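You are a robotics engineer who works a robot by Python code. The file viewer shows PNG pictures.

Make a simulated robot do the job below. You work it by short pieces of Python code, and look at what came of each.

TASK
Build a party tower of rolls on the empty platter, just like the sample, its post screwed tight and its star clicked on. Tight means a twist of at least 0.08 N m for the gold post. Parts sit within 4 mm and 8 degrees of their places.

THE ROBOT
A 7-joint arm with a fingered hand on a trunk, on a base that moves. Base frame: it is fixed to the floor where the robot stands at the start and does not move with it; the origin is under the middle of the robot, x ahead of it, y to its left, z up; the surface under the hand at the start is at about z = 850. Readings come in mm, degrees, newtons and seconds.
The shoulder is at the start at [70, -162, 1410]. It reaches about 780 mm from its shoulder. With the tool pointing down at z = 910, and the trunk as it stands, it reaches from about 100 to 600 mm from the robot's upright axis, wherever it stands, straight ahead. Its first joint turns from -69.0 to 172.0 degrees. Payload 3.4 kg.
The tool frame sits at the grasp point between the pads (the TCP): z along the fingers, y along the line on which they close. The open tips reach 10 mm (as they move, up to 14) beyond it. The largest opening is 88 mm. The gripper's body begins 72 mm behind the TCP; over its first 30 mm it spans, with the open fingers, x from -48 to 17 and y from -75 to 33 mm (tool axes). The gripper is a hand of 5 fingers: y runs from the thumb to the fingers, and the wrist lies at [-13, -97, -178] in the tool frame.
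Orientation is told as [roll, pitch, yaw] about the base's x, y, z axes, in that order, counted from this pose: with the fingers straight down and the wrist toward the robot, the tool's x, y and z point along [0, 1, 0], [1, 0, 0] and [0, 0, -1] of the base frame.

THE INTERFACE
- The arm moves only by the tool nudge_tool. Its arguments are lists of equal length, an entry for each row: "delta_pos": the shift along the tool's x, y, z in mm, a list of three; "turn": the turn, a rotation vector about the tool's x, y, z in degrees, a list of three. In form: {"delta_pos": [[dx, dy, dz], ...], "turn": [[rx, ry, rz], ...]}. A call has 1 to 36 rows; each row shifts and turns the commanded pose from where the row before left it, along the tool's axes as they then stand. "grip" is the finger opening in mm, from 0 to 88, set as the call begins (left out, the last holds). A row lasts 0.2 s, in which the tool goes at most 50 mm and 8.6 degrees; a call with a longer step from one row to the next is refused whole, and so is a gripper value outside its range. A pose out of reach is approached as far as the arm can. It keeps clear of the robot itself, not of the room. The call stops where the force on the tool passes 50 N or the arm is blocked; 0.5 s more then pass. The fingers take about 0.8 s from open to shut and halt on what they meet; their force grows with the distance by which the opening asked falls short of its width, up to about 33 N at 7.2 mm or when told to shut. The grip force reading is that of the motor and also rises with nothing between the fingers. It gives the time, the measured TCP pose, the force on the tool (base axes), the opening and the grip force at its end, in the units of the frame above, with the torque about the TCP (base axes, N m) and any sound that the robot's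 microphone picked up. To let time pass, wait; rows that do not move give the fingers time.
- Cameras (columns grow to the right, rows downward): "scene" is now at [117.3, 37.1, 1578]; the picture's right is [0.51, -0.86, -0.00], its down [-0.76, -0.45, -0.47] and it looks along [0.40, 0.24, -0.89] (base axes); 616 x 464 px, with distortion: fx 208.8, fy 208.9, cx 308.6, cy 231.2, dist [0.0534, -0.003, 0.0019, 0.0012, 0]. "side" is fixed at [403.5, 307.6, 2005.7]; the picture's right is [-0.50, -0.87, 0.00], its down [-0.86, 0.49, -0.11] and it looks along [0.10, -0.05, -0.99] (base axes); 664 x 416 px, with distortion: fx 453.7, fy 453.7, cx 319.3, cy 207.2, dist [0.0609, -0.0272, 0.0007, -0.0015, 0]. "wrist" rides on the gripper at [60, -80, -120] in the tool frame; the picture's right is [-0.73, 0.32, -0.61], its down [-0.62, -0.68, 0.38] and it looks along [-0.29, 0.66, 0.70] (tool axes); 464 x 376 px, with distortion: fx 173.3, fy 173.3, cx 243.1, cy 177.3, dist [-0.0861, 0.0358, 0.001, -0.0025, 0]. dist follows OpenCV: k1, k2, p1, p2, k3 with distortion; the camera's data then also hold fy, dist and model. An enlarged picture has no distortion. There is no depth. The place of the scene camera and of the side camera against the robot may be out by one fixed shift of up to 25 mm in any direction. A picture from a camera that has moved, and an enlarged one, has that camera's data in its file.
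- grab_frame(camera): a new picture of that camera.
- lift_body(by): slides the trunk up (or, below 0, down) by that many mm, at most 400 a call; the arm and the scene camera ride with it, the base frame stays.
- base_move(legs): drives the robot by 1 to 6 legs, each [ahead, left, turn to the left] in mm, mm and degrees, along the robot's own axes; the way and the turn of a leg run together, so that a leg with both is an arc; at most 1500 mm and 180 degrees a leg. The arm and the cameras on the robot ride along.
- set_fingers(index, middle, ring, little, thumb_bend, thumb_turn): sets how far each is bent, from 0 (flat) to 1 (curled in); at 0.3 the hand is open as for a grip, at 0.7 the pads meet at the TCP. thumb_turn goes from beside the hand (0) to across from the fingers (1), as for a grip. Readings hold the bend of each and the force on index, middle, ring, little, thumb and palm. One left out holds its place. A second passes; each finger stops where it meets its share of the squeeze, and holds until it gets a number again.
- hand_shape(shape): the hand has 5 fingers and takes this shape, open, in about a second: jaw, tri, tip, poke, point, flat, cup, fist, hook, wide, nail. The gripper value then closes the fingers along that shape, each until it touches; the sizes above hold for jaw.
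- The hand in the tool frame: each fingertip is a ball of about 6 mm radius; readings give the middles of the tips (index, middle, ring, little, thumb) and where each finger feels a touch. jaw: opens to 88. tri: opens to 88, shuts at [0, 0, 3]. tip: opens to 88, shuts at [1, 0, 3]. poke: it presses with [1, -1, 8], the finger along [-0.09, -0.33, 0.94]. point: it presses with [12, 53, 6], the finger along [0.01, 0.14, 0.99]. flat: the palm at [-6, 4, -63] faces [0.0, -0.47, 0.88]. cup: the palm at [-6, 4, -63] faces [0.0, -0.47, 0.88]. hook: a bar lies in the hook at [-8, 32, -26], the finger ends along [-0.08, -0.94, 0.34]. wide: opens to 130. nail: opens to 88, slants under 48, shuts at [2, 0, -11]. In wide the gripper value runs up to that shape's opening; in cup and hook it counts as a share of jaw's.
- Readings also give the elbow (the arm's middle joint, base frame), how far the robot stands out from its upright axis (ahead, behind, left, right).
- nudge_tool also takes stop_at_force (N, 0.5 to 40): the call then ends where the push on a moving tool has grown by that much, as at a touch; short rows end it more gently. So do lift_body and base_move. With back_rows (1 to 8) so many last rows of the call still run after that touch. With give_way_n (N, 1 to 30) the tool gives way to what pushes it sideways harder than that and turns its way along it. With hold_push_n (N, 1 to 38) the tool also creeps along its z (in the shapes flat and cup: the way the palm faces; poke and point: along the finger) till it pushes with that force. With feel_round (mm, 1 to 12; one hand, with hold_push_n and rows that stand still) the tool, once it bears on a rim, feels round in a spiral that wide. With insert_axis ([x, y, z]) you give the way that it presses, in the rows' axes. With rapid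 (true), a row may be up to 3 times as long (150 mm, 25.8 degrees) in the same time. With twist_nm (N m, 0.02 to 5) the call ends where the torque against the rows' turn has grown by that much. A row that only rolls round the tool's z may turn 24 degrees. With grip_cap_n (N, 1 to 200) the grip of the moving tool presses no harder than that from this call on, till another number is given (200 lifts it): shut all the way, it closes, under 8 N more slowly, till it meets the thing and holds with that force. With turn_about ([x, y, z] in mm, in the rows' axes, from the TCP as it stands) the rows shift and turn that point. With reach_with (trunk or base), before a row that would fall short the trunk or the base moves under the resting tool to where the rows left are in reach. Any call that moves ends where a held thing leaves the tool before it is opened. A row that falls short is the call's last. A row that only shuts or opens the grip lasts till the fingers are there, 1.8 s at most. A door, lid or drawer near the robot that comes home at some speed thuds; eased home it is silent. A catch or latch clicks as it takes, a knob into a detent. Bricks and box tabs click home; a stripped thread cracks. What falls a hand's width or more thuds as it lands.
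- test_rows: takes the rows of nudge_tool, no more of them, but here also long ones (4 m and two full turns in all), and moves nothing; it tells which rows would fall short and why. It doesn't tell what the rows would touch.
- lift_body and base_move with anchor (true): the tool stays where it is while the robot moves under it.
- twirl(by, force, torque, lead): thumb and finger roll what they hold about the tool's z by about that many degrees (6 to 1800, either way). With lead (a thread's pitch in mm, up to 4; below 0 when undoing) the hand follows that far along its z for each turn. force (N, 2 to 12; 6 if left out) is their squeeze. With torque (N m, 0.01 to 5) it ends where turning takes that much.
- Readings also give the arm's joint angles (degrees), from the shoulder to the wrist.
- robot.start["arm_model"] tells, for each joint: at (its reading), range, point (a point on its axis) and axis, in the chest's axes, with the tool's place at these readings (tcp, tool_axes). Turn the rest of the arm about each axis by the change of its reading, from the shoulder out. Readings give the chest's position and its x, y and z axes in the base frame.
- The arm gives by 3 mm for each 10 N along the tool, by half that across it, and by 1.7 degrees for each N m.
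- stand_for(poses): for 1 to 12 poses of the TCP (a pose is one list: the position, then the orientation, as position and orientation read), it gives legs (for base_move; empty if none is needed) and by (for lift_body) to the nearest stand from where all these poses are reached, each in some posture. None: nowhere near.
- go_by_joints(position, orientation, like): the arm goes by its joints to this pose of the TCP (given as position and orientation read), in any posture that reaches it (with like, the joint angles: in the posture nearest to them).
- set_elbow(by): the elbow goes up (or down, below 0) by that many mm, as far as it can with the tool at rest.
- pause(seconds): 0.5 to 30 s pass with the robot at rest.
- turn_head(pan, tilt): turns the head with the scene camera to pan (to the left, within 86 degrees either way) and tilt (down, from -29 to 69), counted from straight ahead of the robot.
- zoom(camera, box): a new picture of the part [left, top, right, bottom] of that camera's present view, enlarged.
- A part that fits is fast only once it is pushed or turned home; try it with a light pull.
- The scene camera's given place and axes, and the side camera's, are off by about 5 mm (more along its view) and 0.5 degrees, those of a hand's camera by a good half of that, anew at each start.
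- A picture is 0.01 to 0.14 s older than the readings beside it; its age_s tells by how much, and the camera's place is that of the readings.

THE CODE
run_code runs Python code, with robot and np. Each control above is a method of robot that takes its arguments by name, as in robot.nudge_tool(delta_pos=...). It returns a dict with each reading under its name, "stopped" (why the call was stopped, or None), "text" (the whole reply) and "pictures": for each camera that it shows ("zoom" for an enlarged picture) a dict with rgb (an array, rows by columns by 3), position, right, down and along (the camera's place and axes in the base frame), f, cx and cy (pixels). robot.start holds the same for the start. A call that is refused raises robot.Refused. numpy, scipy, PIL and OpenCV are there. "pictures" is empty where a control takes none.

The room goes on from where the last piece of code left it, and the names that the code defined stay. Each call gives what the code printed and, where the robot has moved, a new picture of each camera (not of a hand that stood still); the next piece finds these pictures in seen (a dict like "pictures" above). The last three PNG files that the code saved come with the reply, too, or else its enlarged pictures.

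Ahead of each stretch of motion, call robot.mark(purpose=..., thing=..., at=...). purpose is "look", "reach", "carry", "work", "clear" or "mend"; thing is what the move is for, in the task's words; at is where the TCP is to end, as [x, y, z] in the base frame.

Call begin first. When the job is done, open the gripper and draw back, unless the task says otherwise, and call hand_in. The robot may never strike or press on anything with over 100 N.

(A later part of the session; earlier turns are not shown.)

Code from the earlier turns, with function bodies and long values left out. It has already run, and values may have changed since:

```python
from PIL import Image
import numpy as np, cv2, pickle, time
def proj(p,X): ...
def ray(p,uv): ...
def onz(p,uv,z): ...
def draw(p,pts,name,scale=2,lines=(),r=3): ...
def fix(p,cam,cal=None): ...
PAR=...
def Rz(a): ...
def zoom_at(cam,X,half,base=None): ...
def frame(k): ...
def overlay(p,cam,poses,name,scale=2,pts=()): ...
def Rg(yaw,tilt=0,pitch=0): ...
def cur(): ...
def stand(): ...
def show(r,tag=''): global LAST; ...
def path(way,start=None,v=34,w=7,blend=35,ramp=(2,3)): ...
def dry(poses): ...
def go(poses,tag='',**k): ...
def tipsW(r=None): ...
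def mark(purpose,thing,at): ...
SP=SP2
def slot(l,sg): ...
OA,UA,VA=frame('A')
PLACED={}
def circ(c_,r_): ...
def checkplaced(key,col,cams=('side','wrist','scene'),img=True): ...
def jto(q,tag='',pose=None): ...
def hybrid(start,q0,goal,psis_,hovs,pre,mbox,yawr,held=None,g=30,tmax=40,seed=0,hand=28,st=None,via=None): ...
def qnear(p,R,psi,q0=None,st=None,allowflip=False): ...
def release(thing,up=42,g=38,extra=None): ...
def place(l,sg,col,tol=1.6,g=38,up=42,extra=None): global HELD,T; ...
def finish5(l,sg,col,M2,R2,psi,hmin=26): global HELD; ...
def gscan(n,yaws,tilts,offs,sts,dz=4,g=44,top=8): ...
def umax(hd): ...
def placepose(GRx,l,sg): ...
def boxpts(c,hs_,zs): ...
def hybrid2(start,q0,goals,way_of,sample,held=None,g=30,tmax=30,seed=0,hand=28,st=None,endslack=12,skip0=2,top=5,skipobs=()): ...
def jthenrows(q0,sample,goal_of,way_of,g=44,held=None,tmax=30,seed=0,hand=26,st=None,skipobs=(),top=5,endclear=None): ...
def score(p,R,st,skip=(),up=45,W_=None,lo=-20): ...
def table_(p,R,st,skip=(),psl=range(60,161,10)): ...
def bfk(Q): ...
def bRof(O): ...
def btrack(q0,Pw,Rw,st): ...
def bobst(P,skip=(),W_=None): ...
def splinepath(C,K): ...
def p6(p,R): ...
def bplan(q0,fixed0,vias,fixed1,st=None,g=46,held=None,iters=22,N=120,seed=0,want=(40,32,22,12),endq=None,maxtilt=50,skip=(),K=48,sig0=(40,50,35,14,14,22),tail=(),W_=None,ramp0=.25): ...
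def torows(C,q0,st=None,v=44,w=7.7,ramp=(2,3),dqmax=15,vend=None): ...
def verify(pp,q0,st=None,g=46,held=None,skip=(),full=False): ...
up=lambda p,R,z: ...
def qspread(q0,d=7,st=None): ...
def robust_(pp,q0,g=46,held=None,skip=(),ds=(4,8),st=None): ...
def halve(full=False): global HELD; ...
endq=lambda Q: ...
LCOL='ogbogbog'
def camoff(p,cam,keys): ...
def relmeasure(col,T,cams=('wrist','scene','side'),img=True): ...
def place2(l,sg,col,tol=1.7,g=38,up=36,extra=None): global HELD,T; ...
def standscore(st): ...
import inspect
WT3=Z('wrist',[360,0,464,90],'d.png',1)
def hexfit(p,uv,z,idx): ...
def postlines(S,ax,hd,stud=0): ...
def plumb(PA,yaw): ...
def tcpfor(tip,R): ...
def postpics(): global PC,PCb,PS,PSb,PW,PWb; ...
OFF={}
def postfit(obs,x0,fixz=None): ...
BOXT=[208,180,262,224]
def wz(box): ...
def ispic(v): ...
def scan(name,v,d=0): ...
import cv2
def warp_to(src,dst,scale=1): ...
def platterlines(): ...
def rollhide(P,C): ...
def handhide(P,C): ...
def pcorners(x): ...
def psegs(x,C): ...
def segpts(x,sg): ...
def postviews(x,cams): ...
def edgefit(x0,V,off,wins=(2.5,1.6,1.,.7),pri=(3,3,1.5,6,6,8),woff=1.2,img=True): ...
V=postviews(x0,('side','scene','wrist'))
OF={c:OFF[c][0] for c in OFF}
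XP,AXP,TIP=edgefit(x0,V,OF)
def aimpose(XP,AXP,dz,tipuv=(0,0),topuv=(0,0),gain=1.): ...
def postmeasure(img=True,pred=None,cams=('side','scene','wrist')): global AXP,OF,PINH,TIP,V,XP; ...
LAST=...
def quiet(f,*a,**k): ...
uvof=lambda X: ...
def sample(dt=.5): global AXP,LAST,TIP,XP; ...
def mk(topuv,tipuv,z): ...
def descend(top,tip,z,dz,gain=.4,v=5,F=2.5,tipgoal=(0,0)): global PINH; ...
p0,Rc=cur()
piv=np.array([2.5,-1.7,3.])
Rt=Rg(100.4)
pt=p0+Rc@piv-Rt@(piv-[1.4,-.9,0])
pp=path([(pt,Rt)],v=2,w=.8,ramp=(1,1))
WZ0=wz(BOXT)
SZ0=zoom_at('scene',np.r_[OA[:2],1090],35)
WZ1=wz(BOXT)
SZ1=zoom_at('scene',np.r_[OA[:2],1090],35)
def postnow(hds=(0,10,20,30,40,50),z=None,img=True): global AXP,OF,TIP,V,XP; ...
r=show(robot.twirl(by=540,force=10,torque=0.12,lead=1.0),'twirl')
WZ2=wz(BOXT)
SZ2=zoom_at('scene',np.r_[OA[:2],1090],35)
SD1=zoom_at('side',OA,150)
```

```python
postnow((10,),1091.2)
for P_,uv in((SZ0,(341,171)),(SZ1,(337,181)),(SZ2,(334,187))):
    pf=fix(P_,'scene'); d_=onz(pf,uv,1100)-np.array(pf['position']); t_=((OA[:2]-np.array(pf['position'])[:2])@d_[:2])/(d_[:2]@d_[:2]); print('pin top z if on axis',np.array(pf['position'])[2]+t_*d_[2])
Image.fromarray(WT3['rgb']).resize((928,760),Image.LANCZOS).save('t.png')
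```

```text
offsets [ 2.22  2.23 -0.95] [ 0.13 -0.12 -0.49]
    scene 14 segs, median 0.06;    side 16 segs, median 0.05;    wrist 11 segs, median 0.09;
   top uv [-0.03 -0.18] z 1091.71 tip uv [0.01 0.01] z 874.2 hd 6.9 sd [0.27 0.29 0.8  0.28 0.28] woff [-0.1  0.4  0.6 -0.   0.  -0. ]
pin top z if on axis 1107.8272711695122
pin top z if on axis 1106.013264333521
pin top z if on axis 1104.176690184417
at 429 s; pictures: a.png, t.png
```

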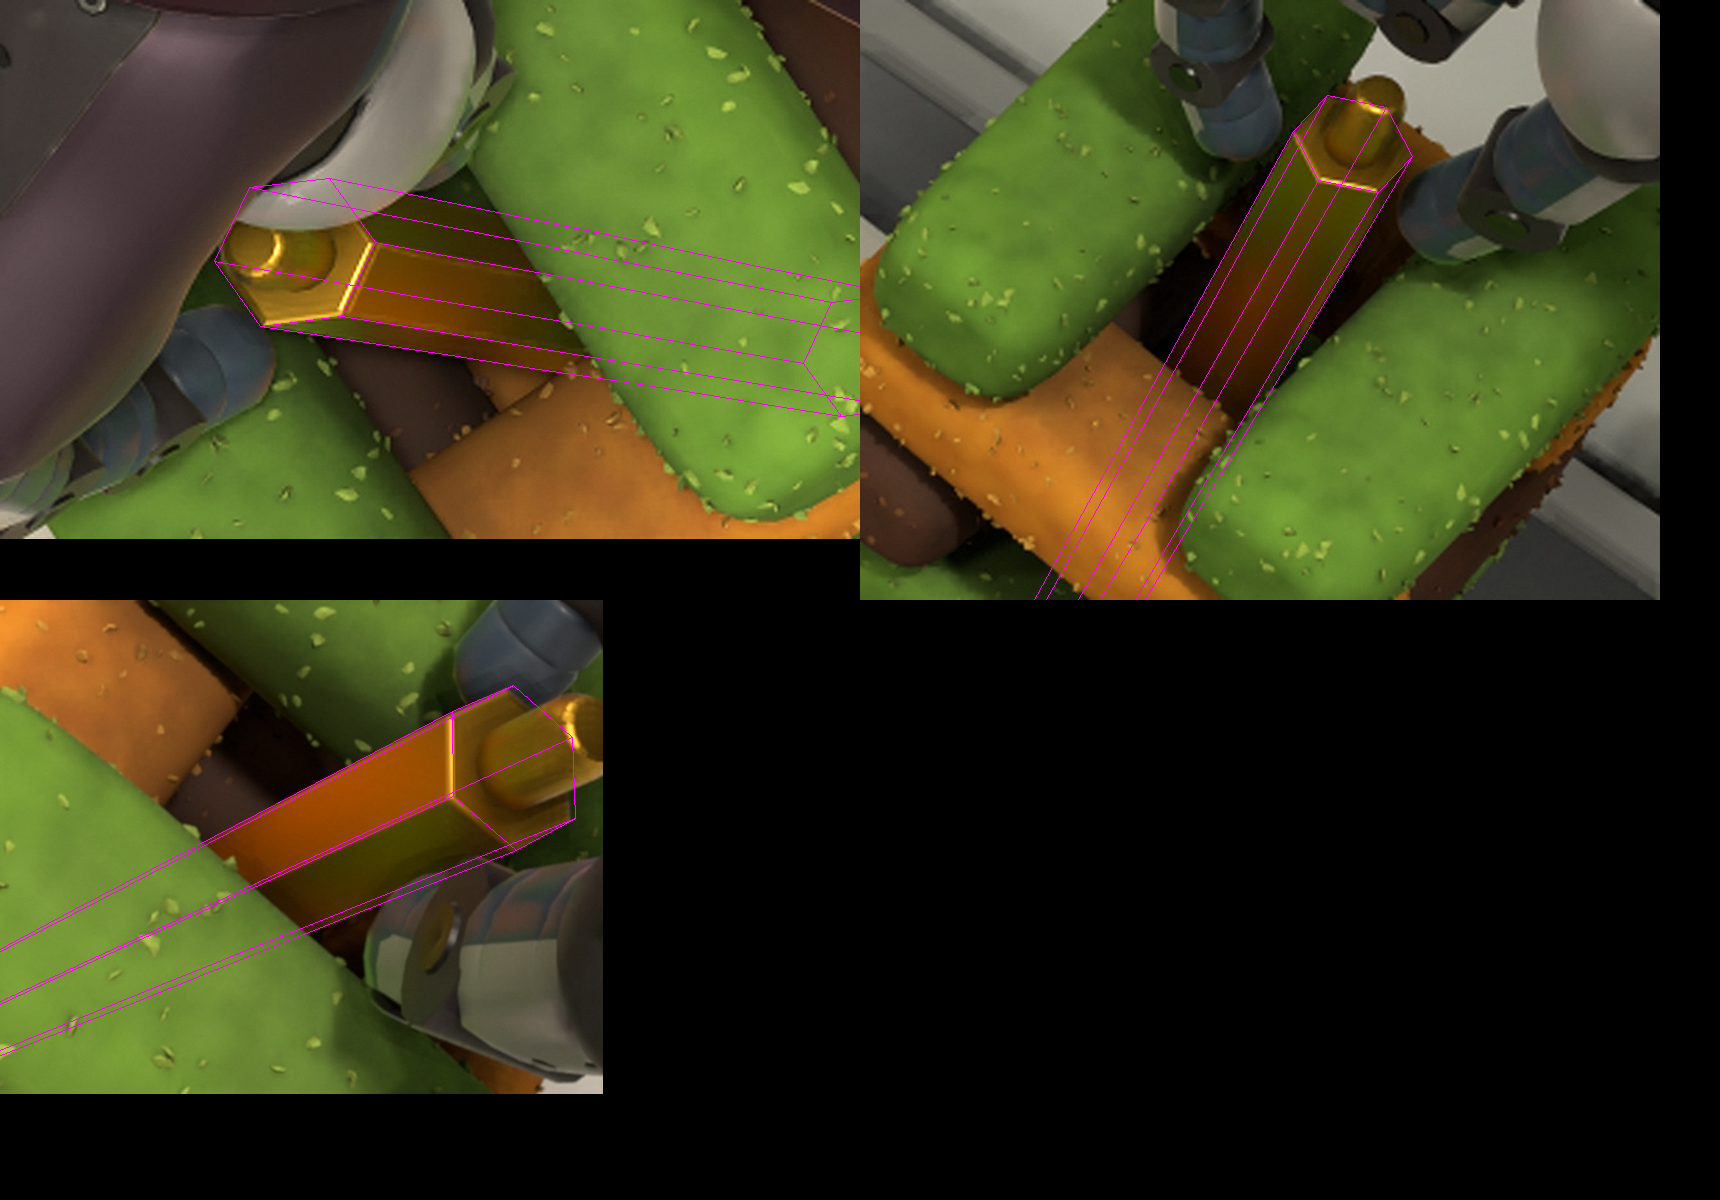

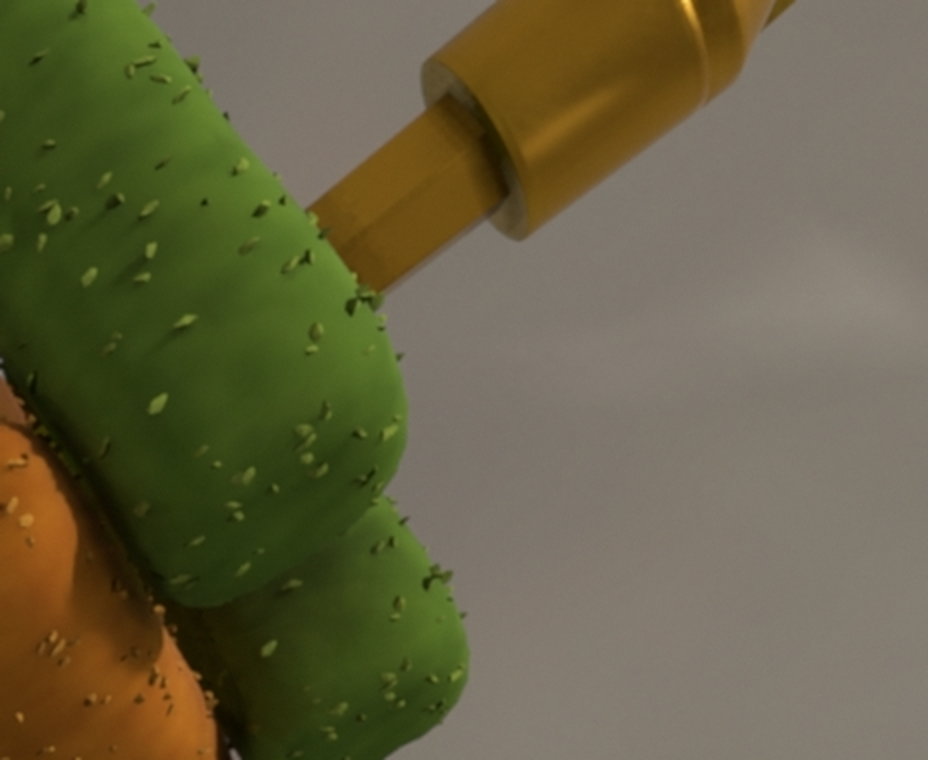

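```python
OB=frame('B')[0]; print(OB)
def zonaxis(pf,uv,xy):
    C=np.array(pf['position']); d_=np.array(ray(pf,uv)); d_=d_[-3:] if d_.ndim==1 else d_[1]; t_=((np.array(xy)-C[:2])@d_[:2])/(d_[:2]@d_[:2]); X=C+t_*d_; return X[2],np.linalg.norm(X[:2]-xy)
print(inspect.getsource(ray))
pf=fix(WT3,'wrist'); print(zonaxis(pf,(475/2,148/2),OB[:2]))
UB=np.array([np.cos(np.radians(PAR['Bh'])),np.sin(np.radians(PAR['Bh'])),0]); VB=np.cross([0,0,1],UB)
Lr=[]
for sg_ in(1,-1):
    Wp=SP@Rz(PAR['Bh']).T+OB+sg_*29*VB+[0,0,slot(8,1)[2]-OB[2]]; uv=proj(pf,Wp); 
    from scipy.spatial import ConvexHull
    hh_=ConvexHull(uv).vertices; Lr.append(Wp[np.r_[hh_,hh_[0]]])
draw(pf,[],'t.png',2,Lr+[circ(np.r_[OB[:2],z_],11) for z_ in(1085,1090,1095)])
```

```text
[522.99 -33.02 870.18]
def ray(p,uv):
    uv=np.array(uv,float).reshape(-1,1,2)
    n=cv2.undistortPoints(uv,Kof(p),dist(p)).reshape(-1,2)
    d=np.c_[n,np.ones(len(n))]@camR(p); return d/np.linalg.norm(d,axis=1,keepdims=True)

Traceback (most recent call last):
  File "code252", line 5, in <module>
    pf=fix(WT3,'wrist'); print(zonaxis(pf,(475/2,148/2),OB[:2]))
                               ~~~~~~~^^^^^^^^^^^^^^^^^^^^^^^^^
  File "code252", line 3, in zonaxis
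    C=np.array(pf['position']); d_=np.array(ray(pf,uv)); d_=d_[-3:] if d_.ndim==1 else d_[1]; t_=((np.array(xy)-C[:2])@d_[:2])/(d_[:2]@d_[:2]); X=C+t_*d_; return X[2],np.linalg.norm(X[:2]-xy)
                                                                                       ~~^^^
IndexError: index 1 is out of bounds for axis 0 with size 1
at 429 s; pictures: none, as the robot has not moved
```

```python
def zonaxis(pf,uv,xy):
    C=np.array(pf['position']); d_=ray(pf,uv)[0]; t_=((np.array(xy)-C[:2])@d_[:2])/(d_[:2]@d_[:2]); X=C+t_*d_; return X[2],np.linalg.norm(X[:2]-xy)
pf=fix(WT3,'wrist'); print(zonaxis(pf,(475/2,148/2),OB[:2]),zonaxis(pf,(672/2,15/2),OB[:2]))
UB=np.array([np.cos(np.radians(PAR['Bh'])),np.sin(np.radians(PAR['Bh'])),0]); VB=np.cross([0,0,1],UB)
from scipy.spatial import ConvexHull
Lr=[]
for sg_ in(1,-1):
    Wp=SP@Rz(PAR['Bh']).T+OB+sg_*29*VB+[0,0,slot(8,1)[2]-OB[2]]; uv=proj(pf,Wp); hh_=ConvexHull(uv).vertices; Lr.append(Wp[np.r_[hh_,hh_[0]]])
draw(pf,[],'t.png',2,Lr+[circ(np.r_[OB[:2],z_],11) for z_ in(1085,1090,1095)])
```

```text
(np.float64(1092.4272216118457), np.float64(0.3084565310972005)) (np.float64(1108.1847044271894), np.float64(2.3298412384632323))
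at 429 s; pictures: t.png
```

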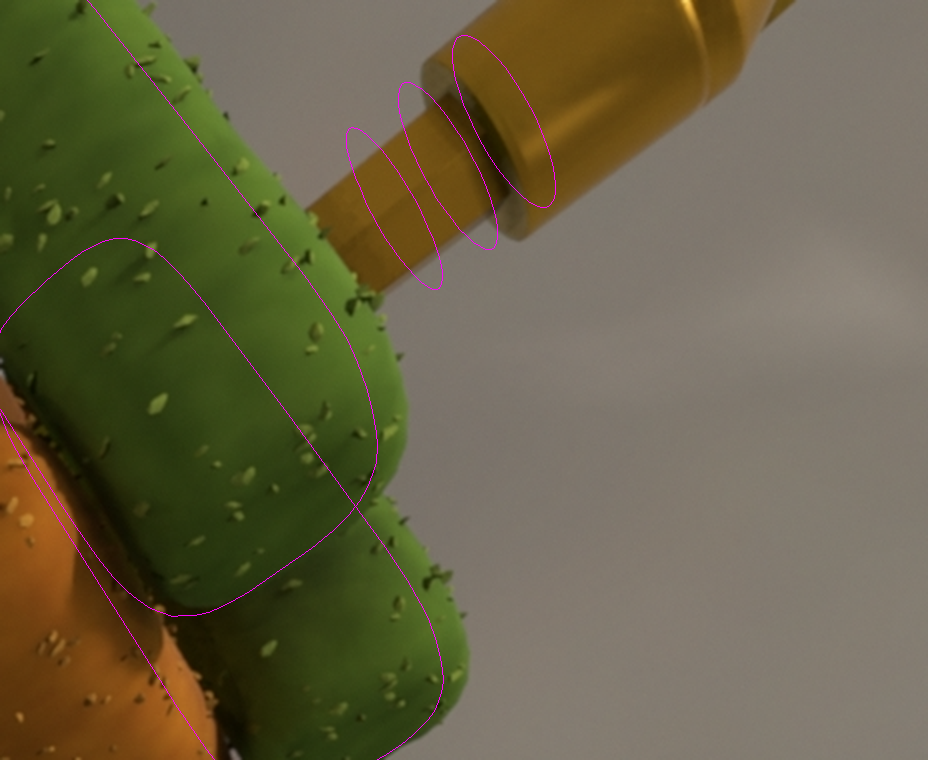

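```python
r=show(robot.twirl(by=900,force=10,torque=0.12,lead=0.4),'twirl'); print(r['text'])
WZ3=wz(BOXT); SZ3=zoom_at('scene',np.r_[OA[:2],1090],35)
Image.fromarray(np.hstack([WZ2['rgb'],WZ3['rgb']])).save('a.png'); Image.fromarray(np.clip(np.hstack([SZ2['rgb'],SZ3['rgb']])*1.4,0,255).astype('uint8')).save('b.png')
SD1=zoom_at('side',OA,150); draw(fix(SD1,'side'),[],'c.png',1.6,platterlines())
```

```text
twirl t 471.9 p [609.6, 544.0, 1084.3] o [0.3, -1.0, -3.7] F [0.6, -3.5, 0.2] gap 0.0 gf 10.3 ff [0.0, 0.0, 0.1, 0.0, 0.0, 0.0] | q [81.7, 9.0, -118.2, 94.2, 43.6, -81.1, 126.1] psi 115.0 stand [ 149.1  357.1   20.5 1448.6] STOP: the grip shut on nothing
   extra {'mean force': [-0.62, -2.41, 0.33], 'fingers rolled': 251.0, 'strokes': 7}
clock: 471.9
position: [609.6, 544.0, 1084.3]
orientation: [0.3, -1.0, -3.7]
contact_force: [0.6, -3.5, 0.2]
mean force: [-0.62, -2.41, 0.33]
torque: [0.0, -0.04, 0.01]
finger_gap: 0.0
gripper_force: 10.3
shape: tip
bend: [0.71, 0.96, 0.98, 0.99, 0.7, 1.0]
finger forces: [0.0, 0.0, 0.1, 0.0, 0.0, 0.0]
fingertips: [[2.1, 2.7, 2.8], [-6.9, -3.4, -44.3], [-19.5, -6.0, -50.4], [-29.5, -6.7, -54.5], [-2.2, -4.5, 1.5]]
joint angles: [81.7, 9.0, -118.2, 94.2, 43.6, -81.1, 126.1]
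elbow: [560.8, 316.4, 1391.5]
trunk travel left (down, up): [-934.0, 6.0]
robot x, y, heading: [150.4, 353.8, 20.6]
stands out: [535.0, 261.0, 261.0, 261.0]
chest position: [149.1, 357.1, 1448.6]
chest axes: [[0.9369, 0.3496, -0.0008], [-0.3496, 0.9369, 0.0013], [0.0012, -0.001, 1.0]]
head pan, tilt: [30.4, 62.3]
fingers rolled: 251.0
strokes: 7
stopped: the grip shut on nothing
at 472 s; pictures: scene, wrist, side, a.png, b.png, c.png
```

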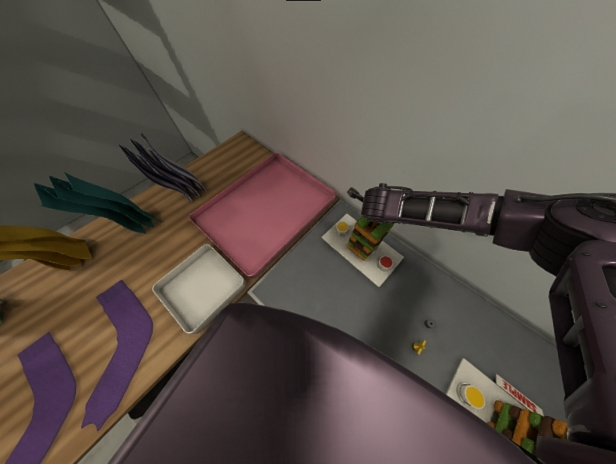

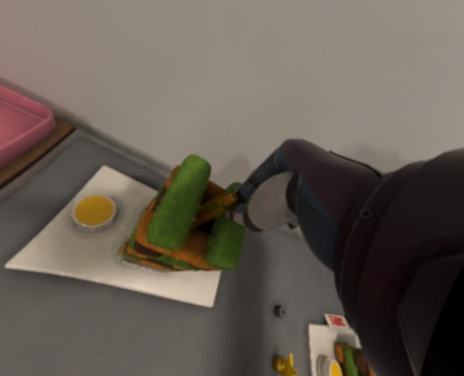

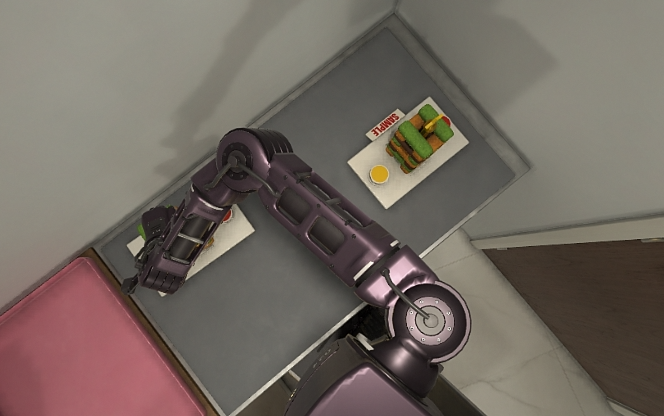

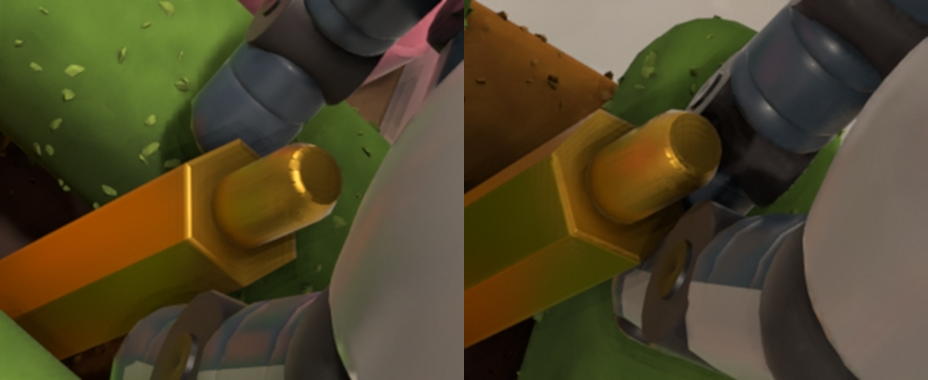

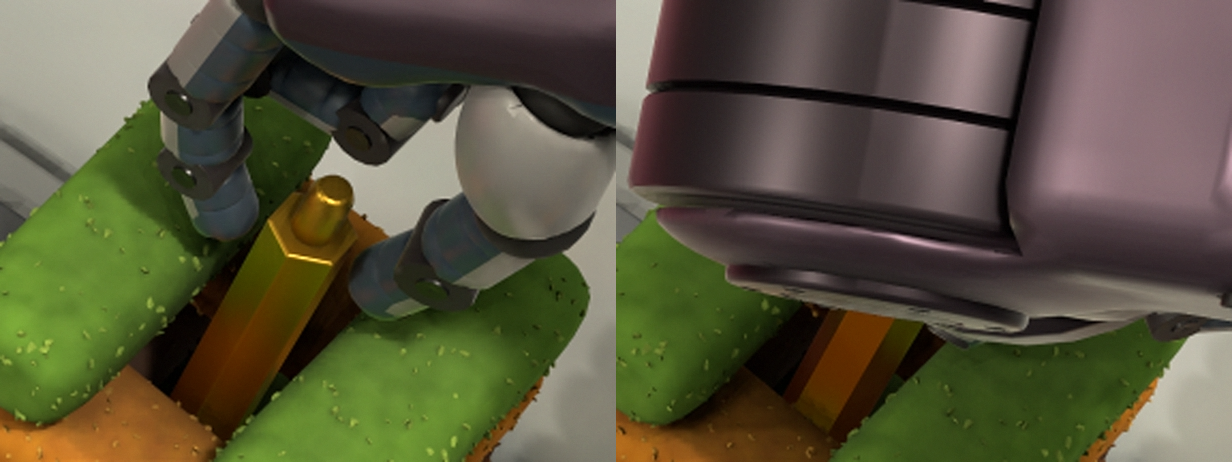

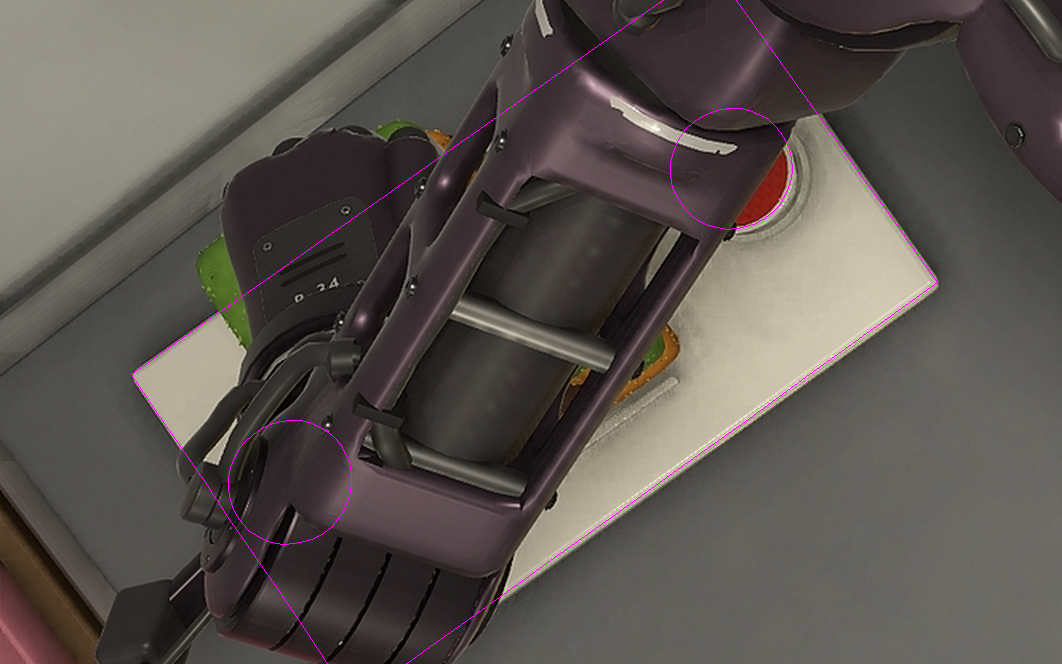

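```python
for k in sorted(PLACED):
    if int(k[1])>=7: checkplaced(k,LCOL[int(k[1])-1],cams=('wrist','scene'),img=False)
p=zoom_at('wrist',np.r_[OA[:2],1045],80); overlay(p,'wrist',list(PLACED.values()),'a.png',2,tipsW()); print(camoff(p,'wrist',[k for k in PLACED if int(k[1])>=5]))
p=zoom_at('scene',np.r_[OA[:2],1000],110); overlay(p,'scene',list(PLACED.values()),'b.png',1.6,tipsW())
p=zoom_at('wrist',np.r_[OA[:2],1085],30); q_=dict(fix(p,'wrist')); q_['rgb']=np.clip(p['rgb']*1.5,0,255).astype('uint8'); draw(q_,tipsW(),'c.png',2,postlines(np.r_[OA[:2],1090.5],[0,0,1],10)[:1])
```

```text
placed s7+ wrist [-1.74  1.14 -0.03  0.44] 0.38 140
  placed s7+ scene [ 1.03 -0.2   0.01  1.16] 0.2 34
  placed s7- wrist [-0.92  1.57 -0.01  0.78] 0.35 185
  placed s7- scene [-0.43 -0.11 -0.06 -0.29] 0.79 126
  placed s8+ wrist [ 0.62  0.16 -0.32 -0.04] 0.8 215
  placed s8+ scene [ 0.86  0.36 -0.03  3.29] 0.72 85
  placed s8- wrist [-0.23  2.71 -0.12 -2.02] 0.73 179
  placed s8- scene [ 0.22  0.84  0.   -1.28] 0.89 129
(array([-0.64, -0.08, -2.17]), 0.3)
at 472 s; pictures: a.png, b.png, c.png
```

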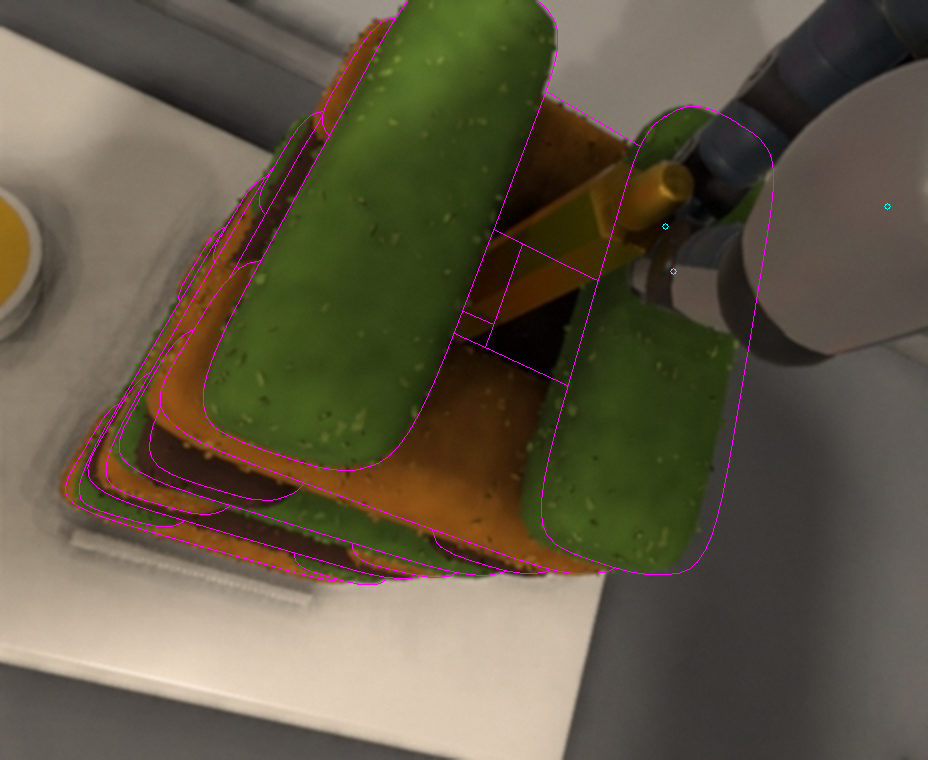

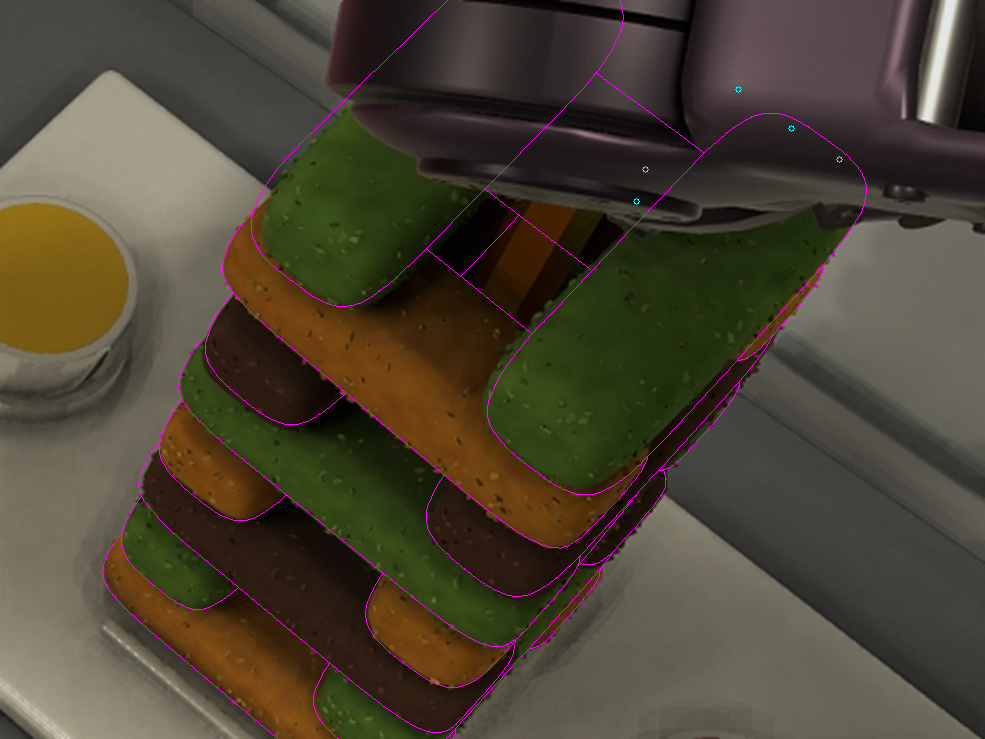

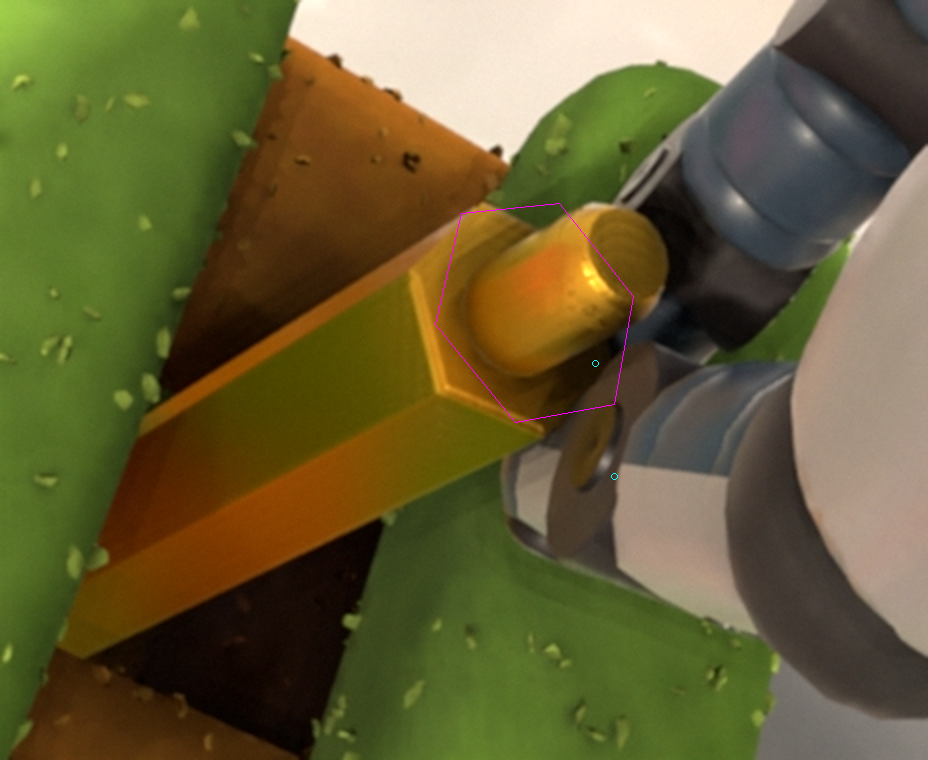

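```python
mark('mend','gold post',cur()[0])
r=show(robot.nudge_tool(delta_pos=[[0,0,0]]*3,turn=[[0,0,0]]*3,grip=34,grip_cap_n=12),'open'); print(r['text'])
p=zoom_at('wrist',np.r_[OA[:2],1085],45); q_=dict(fix(p,'wrist')); q_['rgb']=np.clip(p['rgb']*1.5,0,255).astype('uint8'); draw(q_,tipsW(),'c.png',2,postlines(np.r_[OA[:2],1090.5],[0,0,1],38)[:1])
```

```text
open t 473.2 p [608.9, 544.8, 1084.3] o [0.3, -1.0, -3.7] F [0.2, -0.8, -1.2] gap 33.3 gf 0.1 ff [0.0, 0.1, 0.0, 0.1, 0.0, 0.1] | q [81.7, 8.9, -118.2, 94.1, 43.6, -81.1, 126.1] psi 115.0 stand [ 148.4  357.6   20.5 1447. ]  
   extra {'mean force': [0.12, -1.51, -0.36], "joints allow a turn about the tool's z of": [70.0, -170.0]}
clock: 473.2
position: [608.9, 544.8, 1084.3]
orientation: [0.3, -1.0, -3.7]
contact_force: [0.2, -0.8, -1.2]
mean force: [0.12, -1.51, -0.36]
torque: [0.0, 0.02, 0.0]
finger_gap: 33.3
gripper_force: 0.1
shape: tip
bend: [0.54, 0.93, 0.95, 0.96, 0.55, 1.0]
finger forces: [0.0, 0.1, 0.0, 0.1, 0.0, 0.1]
fingertips: [[-0.2, 23.0, 4.4], [-7.1, -3.6, -38.8], [-20.6, -5.8, -47.3], [-30.9, -7.2, -52.3], [0.5, -23.0, 1.7]]
joint angles: [81.7, 8.9, -118.2, 94.1, 43.6, -81.1, 126.1]
elbow: [560.8, 316.4, 1391.5]
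joints allow a turn about the tool's z of: [70.0, -170.0]
trunk travel left (down, up): [-934.0, 6.0]
robot x, y, heading: [150.4, 353.8, 20.6]
stands out: [541.0, 261.0, 261.0, 261.0]
chest position: [148.4, 357.6, 1447.0]
chest axes: [[0.9369, 0.3496, -0.001], [-0.3496, 0.9369, 0.0007], [0.0012, -0.0003, 1.0]]
head pan, tilt: [30.4, 62.3]
at 473 s; pictures: scene, wrist, side, c.png
```

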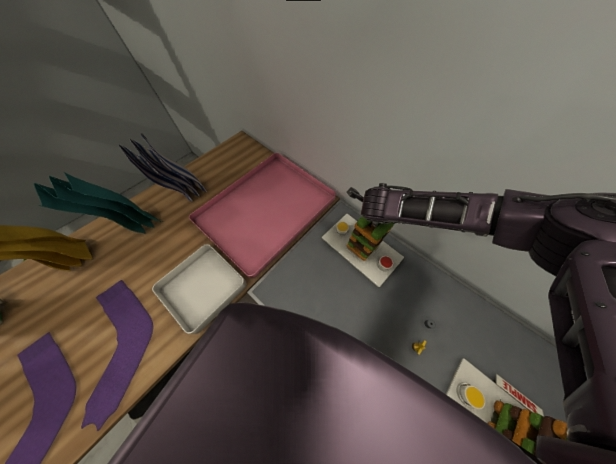

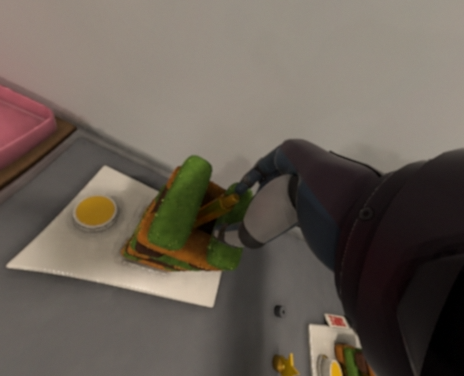

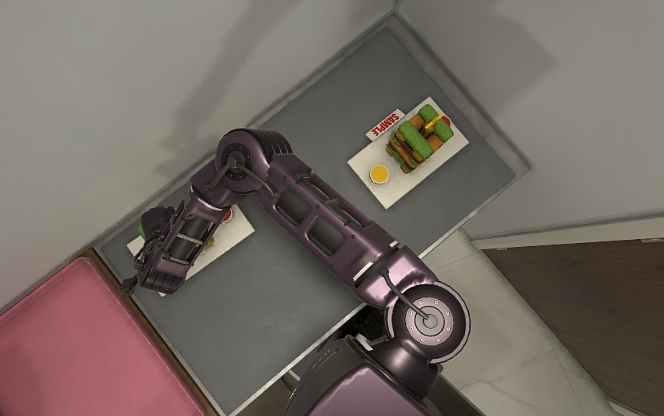

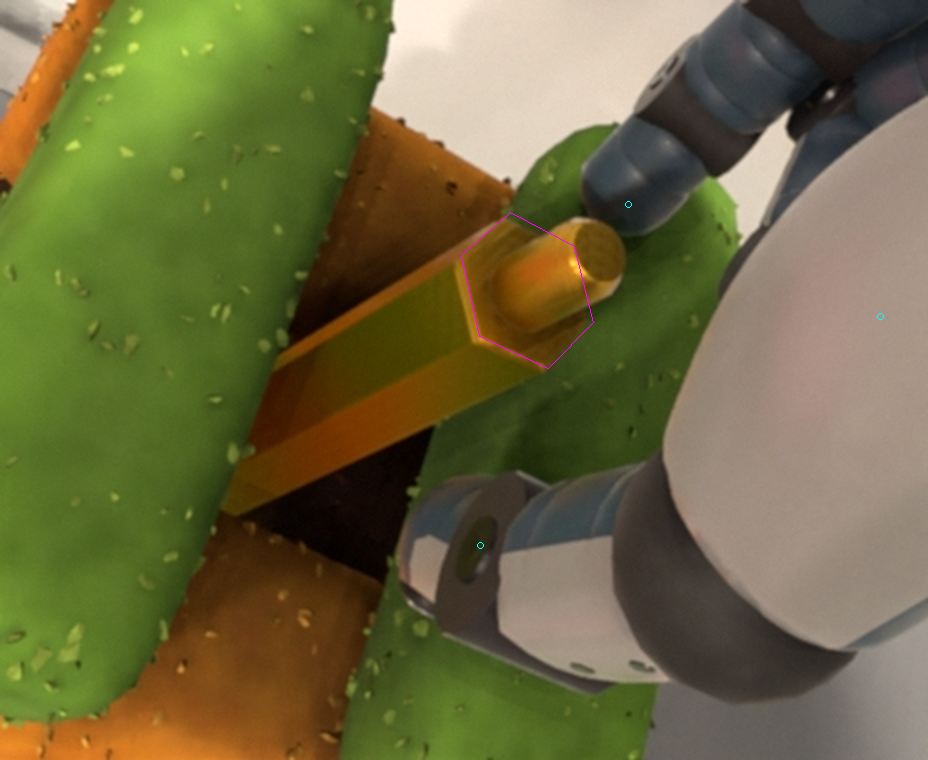

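```python
print(robot.test_rows(delta_pos=[[0,0,0]],turn=[[0,0,0]])['text'].split('\nfingertips')[0])
print(robot.test_rows(delta_pos=[[2,0,0]]*5,turn=[[0,0,0]]*5)['text'].split('\nfingertips')[0])
print(robot.test_rows(delta_pos=[[-2,0,0]]*5,turn=[[0,0,0]]*5)['text'].split('\nfingertips')[0])
st=stand()
for yaw_ in(-4,20,50,80,100): print(yaw_); table_(np.r_[OA[:2],1086],Rg(yaw_),st,('post',),range(75,146,15))
```

```text
every row is in reach
every row is in reach
every row is in reach
-4
    75 [ 56.  12. -83.  92.  21. -97. 100.] jm -16 cl 154 s8+ self 50 [ 524.  288. 1278.]
    90 [ 66.  12. -96.  92.  31. -92. 110.] jm -11 cl 154 s8+ self 51 [ 545.  296. 1320.]
    105 [  76.   10. -110.   92.   41.  -86.  119.] jm -5 cl 154 s8+ self 48 [ 557.  312. 1364.]
    120 [  85.    6. -122.   92.   49.  -77.  128.] jm 4 cl 154 s8+ self 42 [ 559.  334. 1406.]
    135 [  93.   -1. -134.   92.   56.  -68.  135.] jm 13 cl 154 s8+ self 32 [ 551.  362. 1443.]
20
    75 [ 55.  19. -82.  98.  21. -82.  79.] jm -1 cl 151 s8- self 63 [ 528.  248. 1277.]
    90 [ 66.  19. -96.  98.  27. -78.  90.] jm 3 cl 151 s8- self 63 [ 552.  256. 1321.]
    105 [  77.   17. -110.   98.   33.  -71.  101.] jm 10 cl 151 s8- self 60 [ 566.  273. 1367.]
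    120 [  86.   12. -123.   98.   38.  -64.  112.] jm 17 cl 151 s8- self 54 [ 570.  298. 1411.]
    135 [  94.    6. -135.   98.   42.  -56.  122.] jm 12 cl 151 s8- self 43 [ 563.  330. 1450.]
50
    75 [ 54.  26. -78.  99.  32. -62.  47.] jm 19 cl 149 s8- self 75 [ 531.  212. 1282.]
    90 [ 66.  27. -94.  99.  34. -55.  59.] jm 26 cl 149 s8- self 76 [ 555.  218. 1326.]
    105 [  77.   24. -110.   99.   35.  -48.   71.] jm 33 cl 149 s8- self 73 [ 570.  234. 1372.]
    120 [  87.   20. -125.   99.   34.  -41.   85.] jm 22 cl 149 s8- self 66 [ 577.  260. 1416.]
    135 [  95.   13. -138.   99.   29.  -35.  102.] jm 9 cl 149 s8- self 56 [ 573.  293. 1454.]
80
    75 [ 56.  28. -76.  91.  60. -50.   1.] jm 31 cl 109 wallB self 77 [ 536.  205. 1291.]
    90 [ 67.  29. -93.  91.  64. -40.   8.] jm 41 cl 109 wallB self 79 [ 557.  209. 1333.]
    105 [  78.   27. -109.   91.   67.  -30.   16.] jm 38 cl 109 wallB self 76 [ 571.  223. 1376.]
    120 [  87.   22. -124.   91.   67.  -19.   27.] jm 23 cl 109 wallB self 70 [ 578.  246. 1416.]
    135 [  95.   16. -138.   91.   54.   -9.   51.] jm 9 cl 109 wallB self 61 [ 576.  277. 1452.]
100
    75 [ 58.  25. -76.  81.  81. -53. -33.] jm 28 cl 75 wallB self 73 [ 541.  220. 1298.]
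    90 [ 68.  26. -92.  81.  91. -42. -32.] jm 39 cl 75 wallB self 75 [ 559.  222. 1337.]
    105 [  78.   25. -108.   81.  104.  -32.  -35.] jm 39 cl 75 wallB self 73 [ 571.  234. 1376.]
    120 [  86.   21. -124.   81.  122.  -22.  -44.] jm 23 cl 75 wallB self 68 [ 577.  254. 1412.]
    135 [  94.   15. -138.   81.  157.  -15.  -68.] jm 7 cl 75 wallB self 59 [ 575.  282. 1444.]
at 473 s; pictures: scene, wrist, side
```

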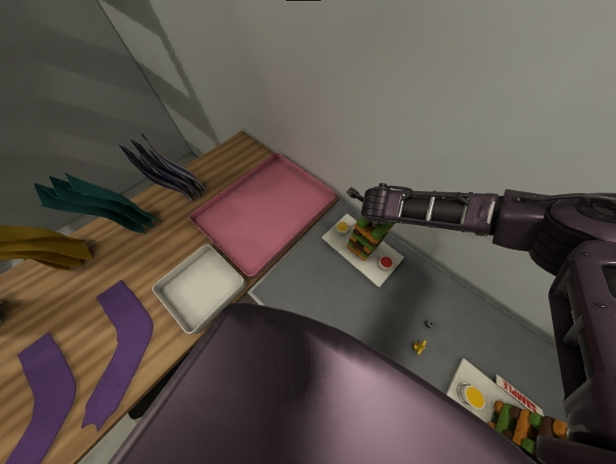

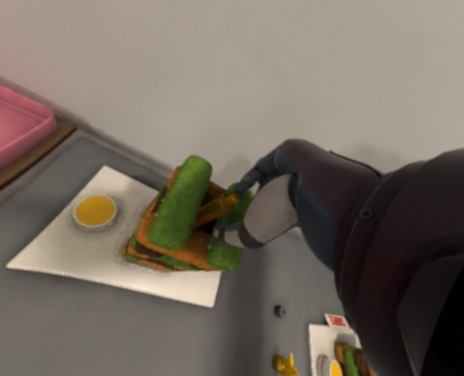

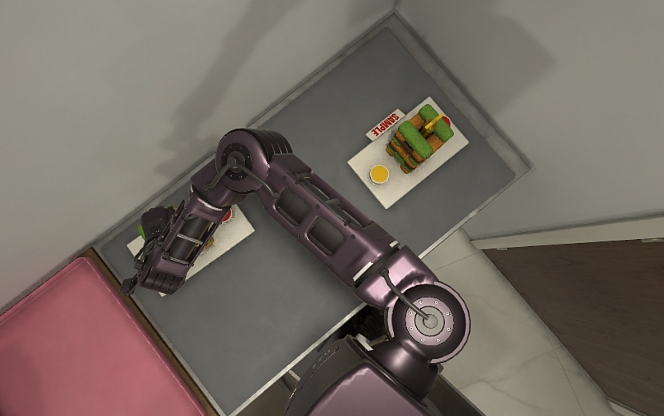

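```python
p0,Rc=cur(); Rt=Rg(100.4); pt=np.r_[OA[:2],1096]-Rt@[.5,-.5,0]
pp=path([(np.r_[p0[:2]+.45*(pt[:2]-p0[:2]),1094],Rg(8)),(np.r_[pt[:2],1099],Rg(35)),(np.r_[pt[:2],1099],Rg(80)),(pt,Rt)],v=4.5,w=6.5,blend=3,ramp=(1,2))
q0=np.array(LAST['joint angles']); verify(pp,q0,None,40,None,('table','post'),True)
if dry(pp):
    mark('mend','gold post',pt); r=go(pp,'back',grip=42,stop_at_force=5)
    SZ4=zoom_at('scene',np.r_[OA[:2],1090],35); Image.fromarray(np.clip(np.hstack([SZ2['rgb'],SZ4['rgb']])*1.4,0,255).astype('uint8')).save('b.png')
```

```text
18 rows len 20 arm 73 wallB 17 hand 5 s8- 0 self 22 joint -26 dq 40 q6 13 qend [ 106.   -8. -173.   82.   74.   31.   42.]
0 [ 609.  546. 1086.] [ 0. -1. -1.] [  81.   10. -117.   95.   42.  -81.  123.] 153 s8- 5 s8- 49
1 [ 609.  548. 1090.] [ 0. -0.  4.] [  80.   12. -114.   97.   40.  -80.  118.] 157 s8- 9 s8- 53
2 [ 608.  550. 1094.] [ 0. -0.  9.] [  78.   15. -111.   98.   37.  -78.  111.] 160 s8- 13 s8- 57
3 [ 608.  552. 1095.] [ 0.  0. 16.] [  77.   17. -109.   99.   34.  -76.  103.] 161 s8- 16 s8- 61
4 [ 608.  553. 1097.] [ 0.  0. 22.] [  76.   19. -107.  100.   33.  -72.   97.] 161 s8- 16 s8+ 64
5 [ 608.  555. 1098.] [ 0.  0. 29.] [  77.   21. -108.  101.   33.  -67.   91.] 162 s8- 16 s8+ 66
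6 [ 608.  556. 1099.] [ 0.  0. 35.] [  78.   22. -109.  101.   33.  -61.   86.] 162 s8- 17 s8+ 69
7 [ 608.  556. 1099.] [ 0.  0. 42.] [  79.   23. -110.  101.   35.  -56.   81.] 162 s8- 17 s8+ 71
8 [ 608.  556. 1099.] [ 0.  0. 48.] [  80.   24. -111.  100.   36.  -50.   74.] 155 wallB 17 s8+ 72
9 [ 608.  556. 1099.] [ 0.  0. 55.] [  81.   25. -113.   99.   39.  -44.   68.] 147 wallB 17 s8+ 73
10 [ 608.  556. 1099.] [ 0.  0. 61.] [  83.   25. -116.   98.   43.  -37.   61.] 137 wallB 17 s8+ 74
11 [ 608.  556. 1099.] [ 0.  0. 68.] [  86.   24. -119.   96.   48.  -30.   53.] 128 wallB 17 s8+ 73
12 [ 608.  556. 1099.] [ 0.  0. 74.] [  89.   23. -124.   94.   56.  -23.   44.] 117 wallB 17 s8+ 71
13 [ 608.  556. 1099.] [ 0.  0. 81.] [  94.   19. -133.   92.   67.  -13.   33.] 107 wallB 17 s8+ 66
14 [ 608.  556. 1098.] [ 0.  0. 87.] [ 108.   -9. -173.   89.   97.   26.   31.] 96 wallB 16 s8+ 22
15 [ 608.  556. 1097.] [ 0.  0. 94.] [ 107.   -9. -173.   86.   85.   29.   37.] 84 wallB 15 s8+ 23
16 [ 608.  556. 1096.] [ 0.  0. 98.] [ 106.   -8. -173.   83.   77.   30.   40.] 77 wallB 14 s8+ 24
17 [ 608.  556. 1096.] [  0.   0. 100.] [ 106.   -8. -173.   82.   74.   31.   42.] 73 wallB 14 s8+ 24
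every row is in reach
back t 477.4 p [609.6, 555.9, 1095.7] o [0.1, -0.1, 100.4] F [-0.3, -0.7, 0.2] gap 40.5 gf 0.1 ff [0.1, 0.0, 0.1, 0.0, 0.1, 0.0] | q [98.3, 10.9, -145.1, 82.1, 3.9, 15.0, 90.3] psi 143.0 stand [ 149.8  358.4   20.5 1447.3]  
   extra {"joints allow a turn about the tool's z of": [170.0, -60.0]}
at 477 s; pictures: scene, wrist, side, b.png
```

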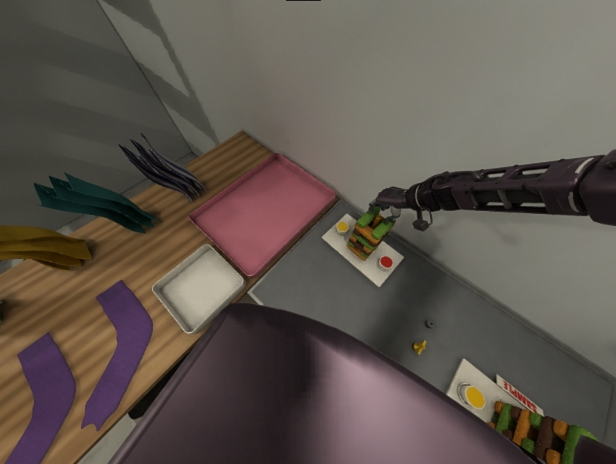

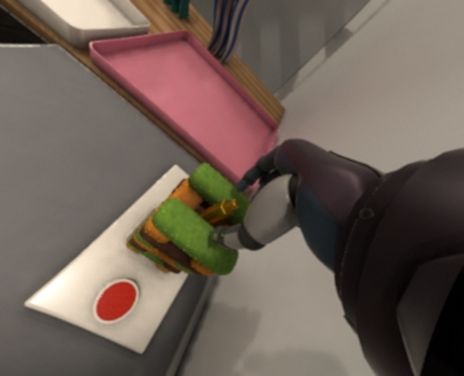

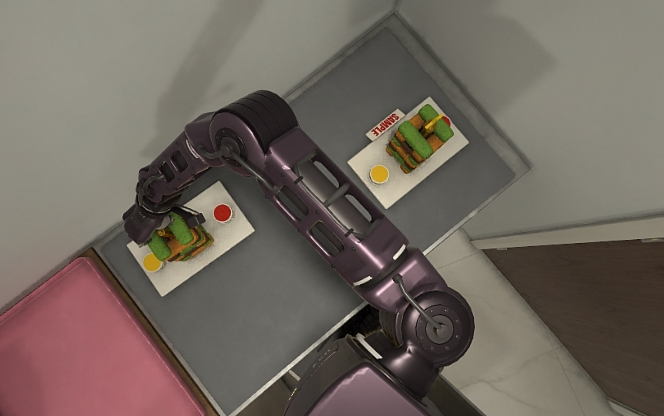

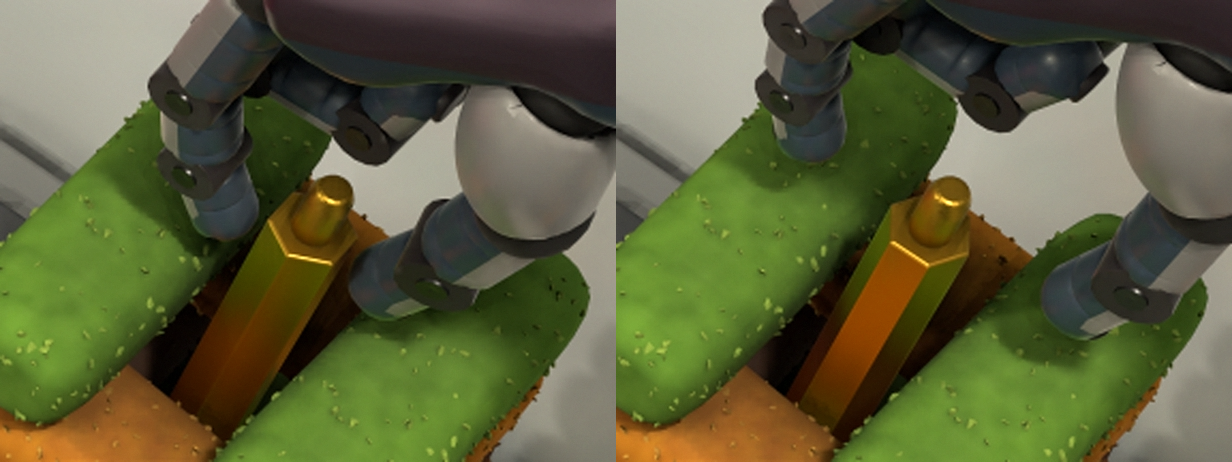

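```python
def ecc(A,B,c,h_=18,init=(0,0)):
    a_=A[c[1]-h_:c[1]+h_,c[0]-h_:c[0]+h_].astype('float32').mean(2); b_=B.astype('float32').mean(2)
    M=np.array([[1,0,c[0]-h_+init[0]],[0,1,c[1]-h_+init[1]]],'float32'); cc,M=cv2.findTransformECC(a_,b_,M,cv2.MOTION_TRANSLATION); return np.round(M[:,2]-[c[0]-h_,c[1]-h_],2),round(cc,3)
def sink(P0,P1,pin):
    dr=[ecc(P0['rgb'],P1['rgb'],c,28) for c in((80,340),(400,400),(60,280))]; dp=ecc(P0['rgb'],P1['rgb'],pin,17,init=(-1,3))
    d_=dp[0]-np.mean([x[0] for x in dr],0); pf=fix(P0,'scene'); zv=proj(pf,np.r_[OA[:2],1104])[0]-proj(pf,np.r_[OA[:2],1103])[0]
    print(dr,dp,'dz',round(d_@zv/(zv@zv),2),'side',round(np.cross(d_,zv)/np.linalg.norm(zv)/5.5,2))
sink(SZ0,SZ1,(340,177)); sink(SZ1,SZ2,(336,187)); sink(SZ2,SZ4,(333,193))
postnow((38,),1090.7)
for k in('s8+','s8-'): checkplaced(k,'g',img=False)
```

```text
[(array([-0.31,  4.23]), 0.994), (array([-0.47,  3.99]), 0.933), (array([0.08, 4.01]), 0.954)] (array([-4.1 ,  9.14]), 0.98) dz -1.78 side 0.15
[(array([-0.18,  0.03]), 0.993), (array([-0.31,  0.17]), 0.94), (array([-0.49,  0.49]), 0.947)] (array([-3.25,  5.9 ]), 0.983) dz -1.8 side -0.05
[(array([1.63, 0.93]), 0.993), (array([1.57, 0.67]), 0.866), (array([1.36, 0.69]), 0.937)] (array([1.49, 1.17]), 0.972) dz -0.1 side -0.03
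   offsets [ 0.21  1.03 -1.82] [-0.3  -0.09 -0.02]
    scene 18 segs, median 0.01;    side 13 segs, median 0.06;    wrist 13 segs, median 0.06;
   top uv [-0.11 -0.2 ] z 1091.76 tip uv [0.01 0.  ] z 874.3 hd 39.9 sd [0.26 0.27 0.79 0.28 0.28] woff [-0.2  0.2 -0.1  0.  -0.1 -0. ]
  placed s8+ side [ 1.55 -1.28 -0.02  0.05] 0.79 130
  placed s8+ wrist [ 1.25 -0.56 -0.09 -0.1 ] 0.8 154
  placed s8+ scene [ 0.96 -1.51 -0.04  0.16] 0.7 184
  placed s8- side [ 0.84  1.06  0.01 -1.47] 0.73 152
  placed s8- wrist [ 0.75  1.9  -0.11 -1.5 ] 0.62 193
  placed s8- scene [ 0.22  0.83 -0.02 -1.28] 0.84 192
at 477 s; pictures: t.png, a.png
```

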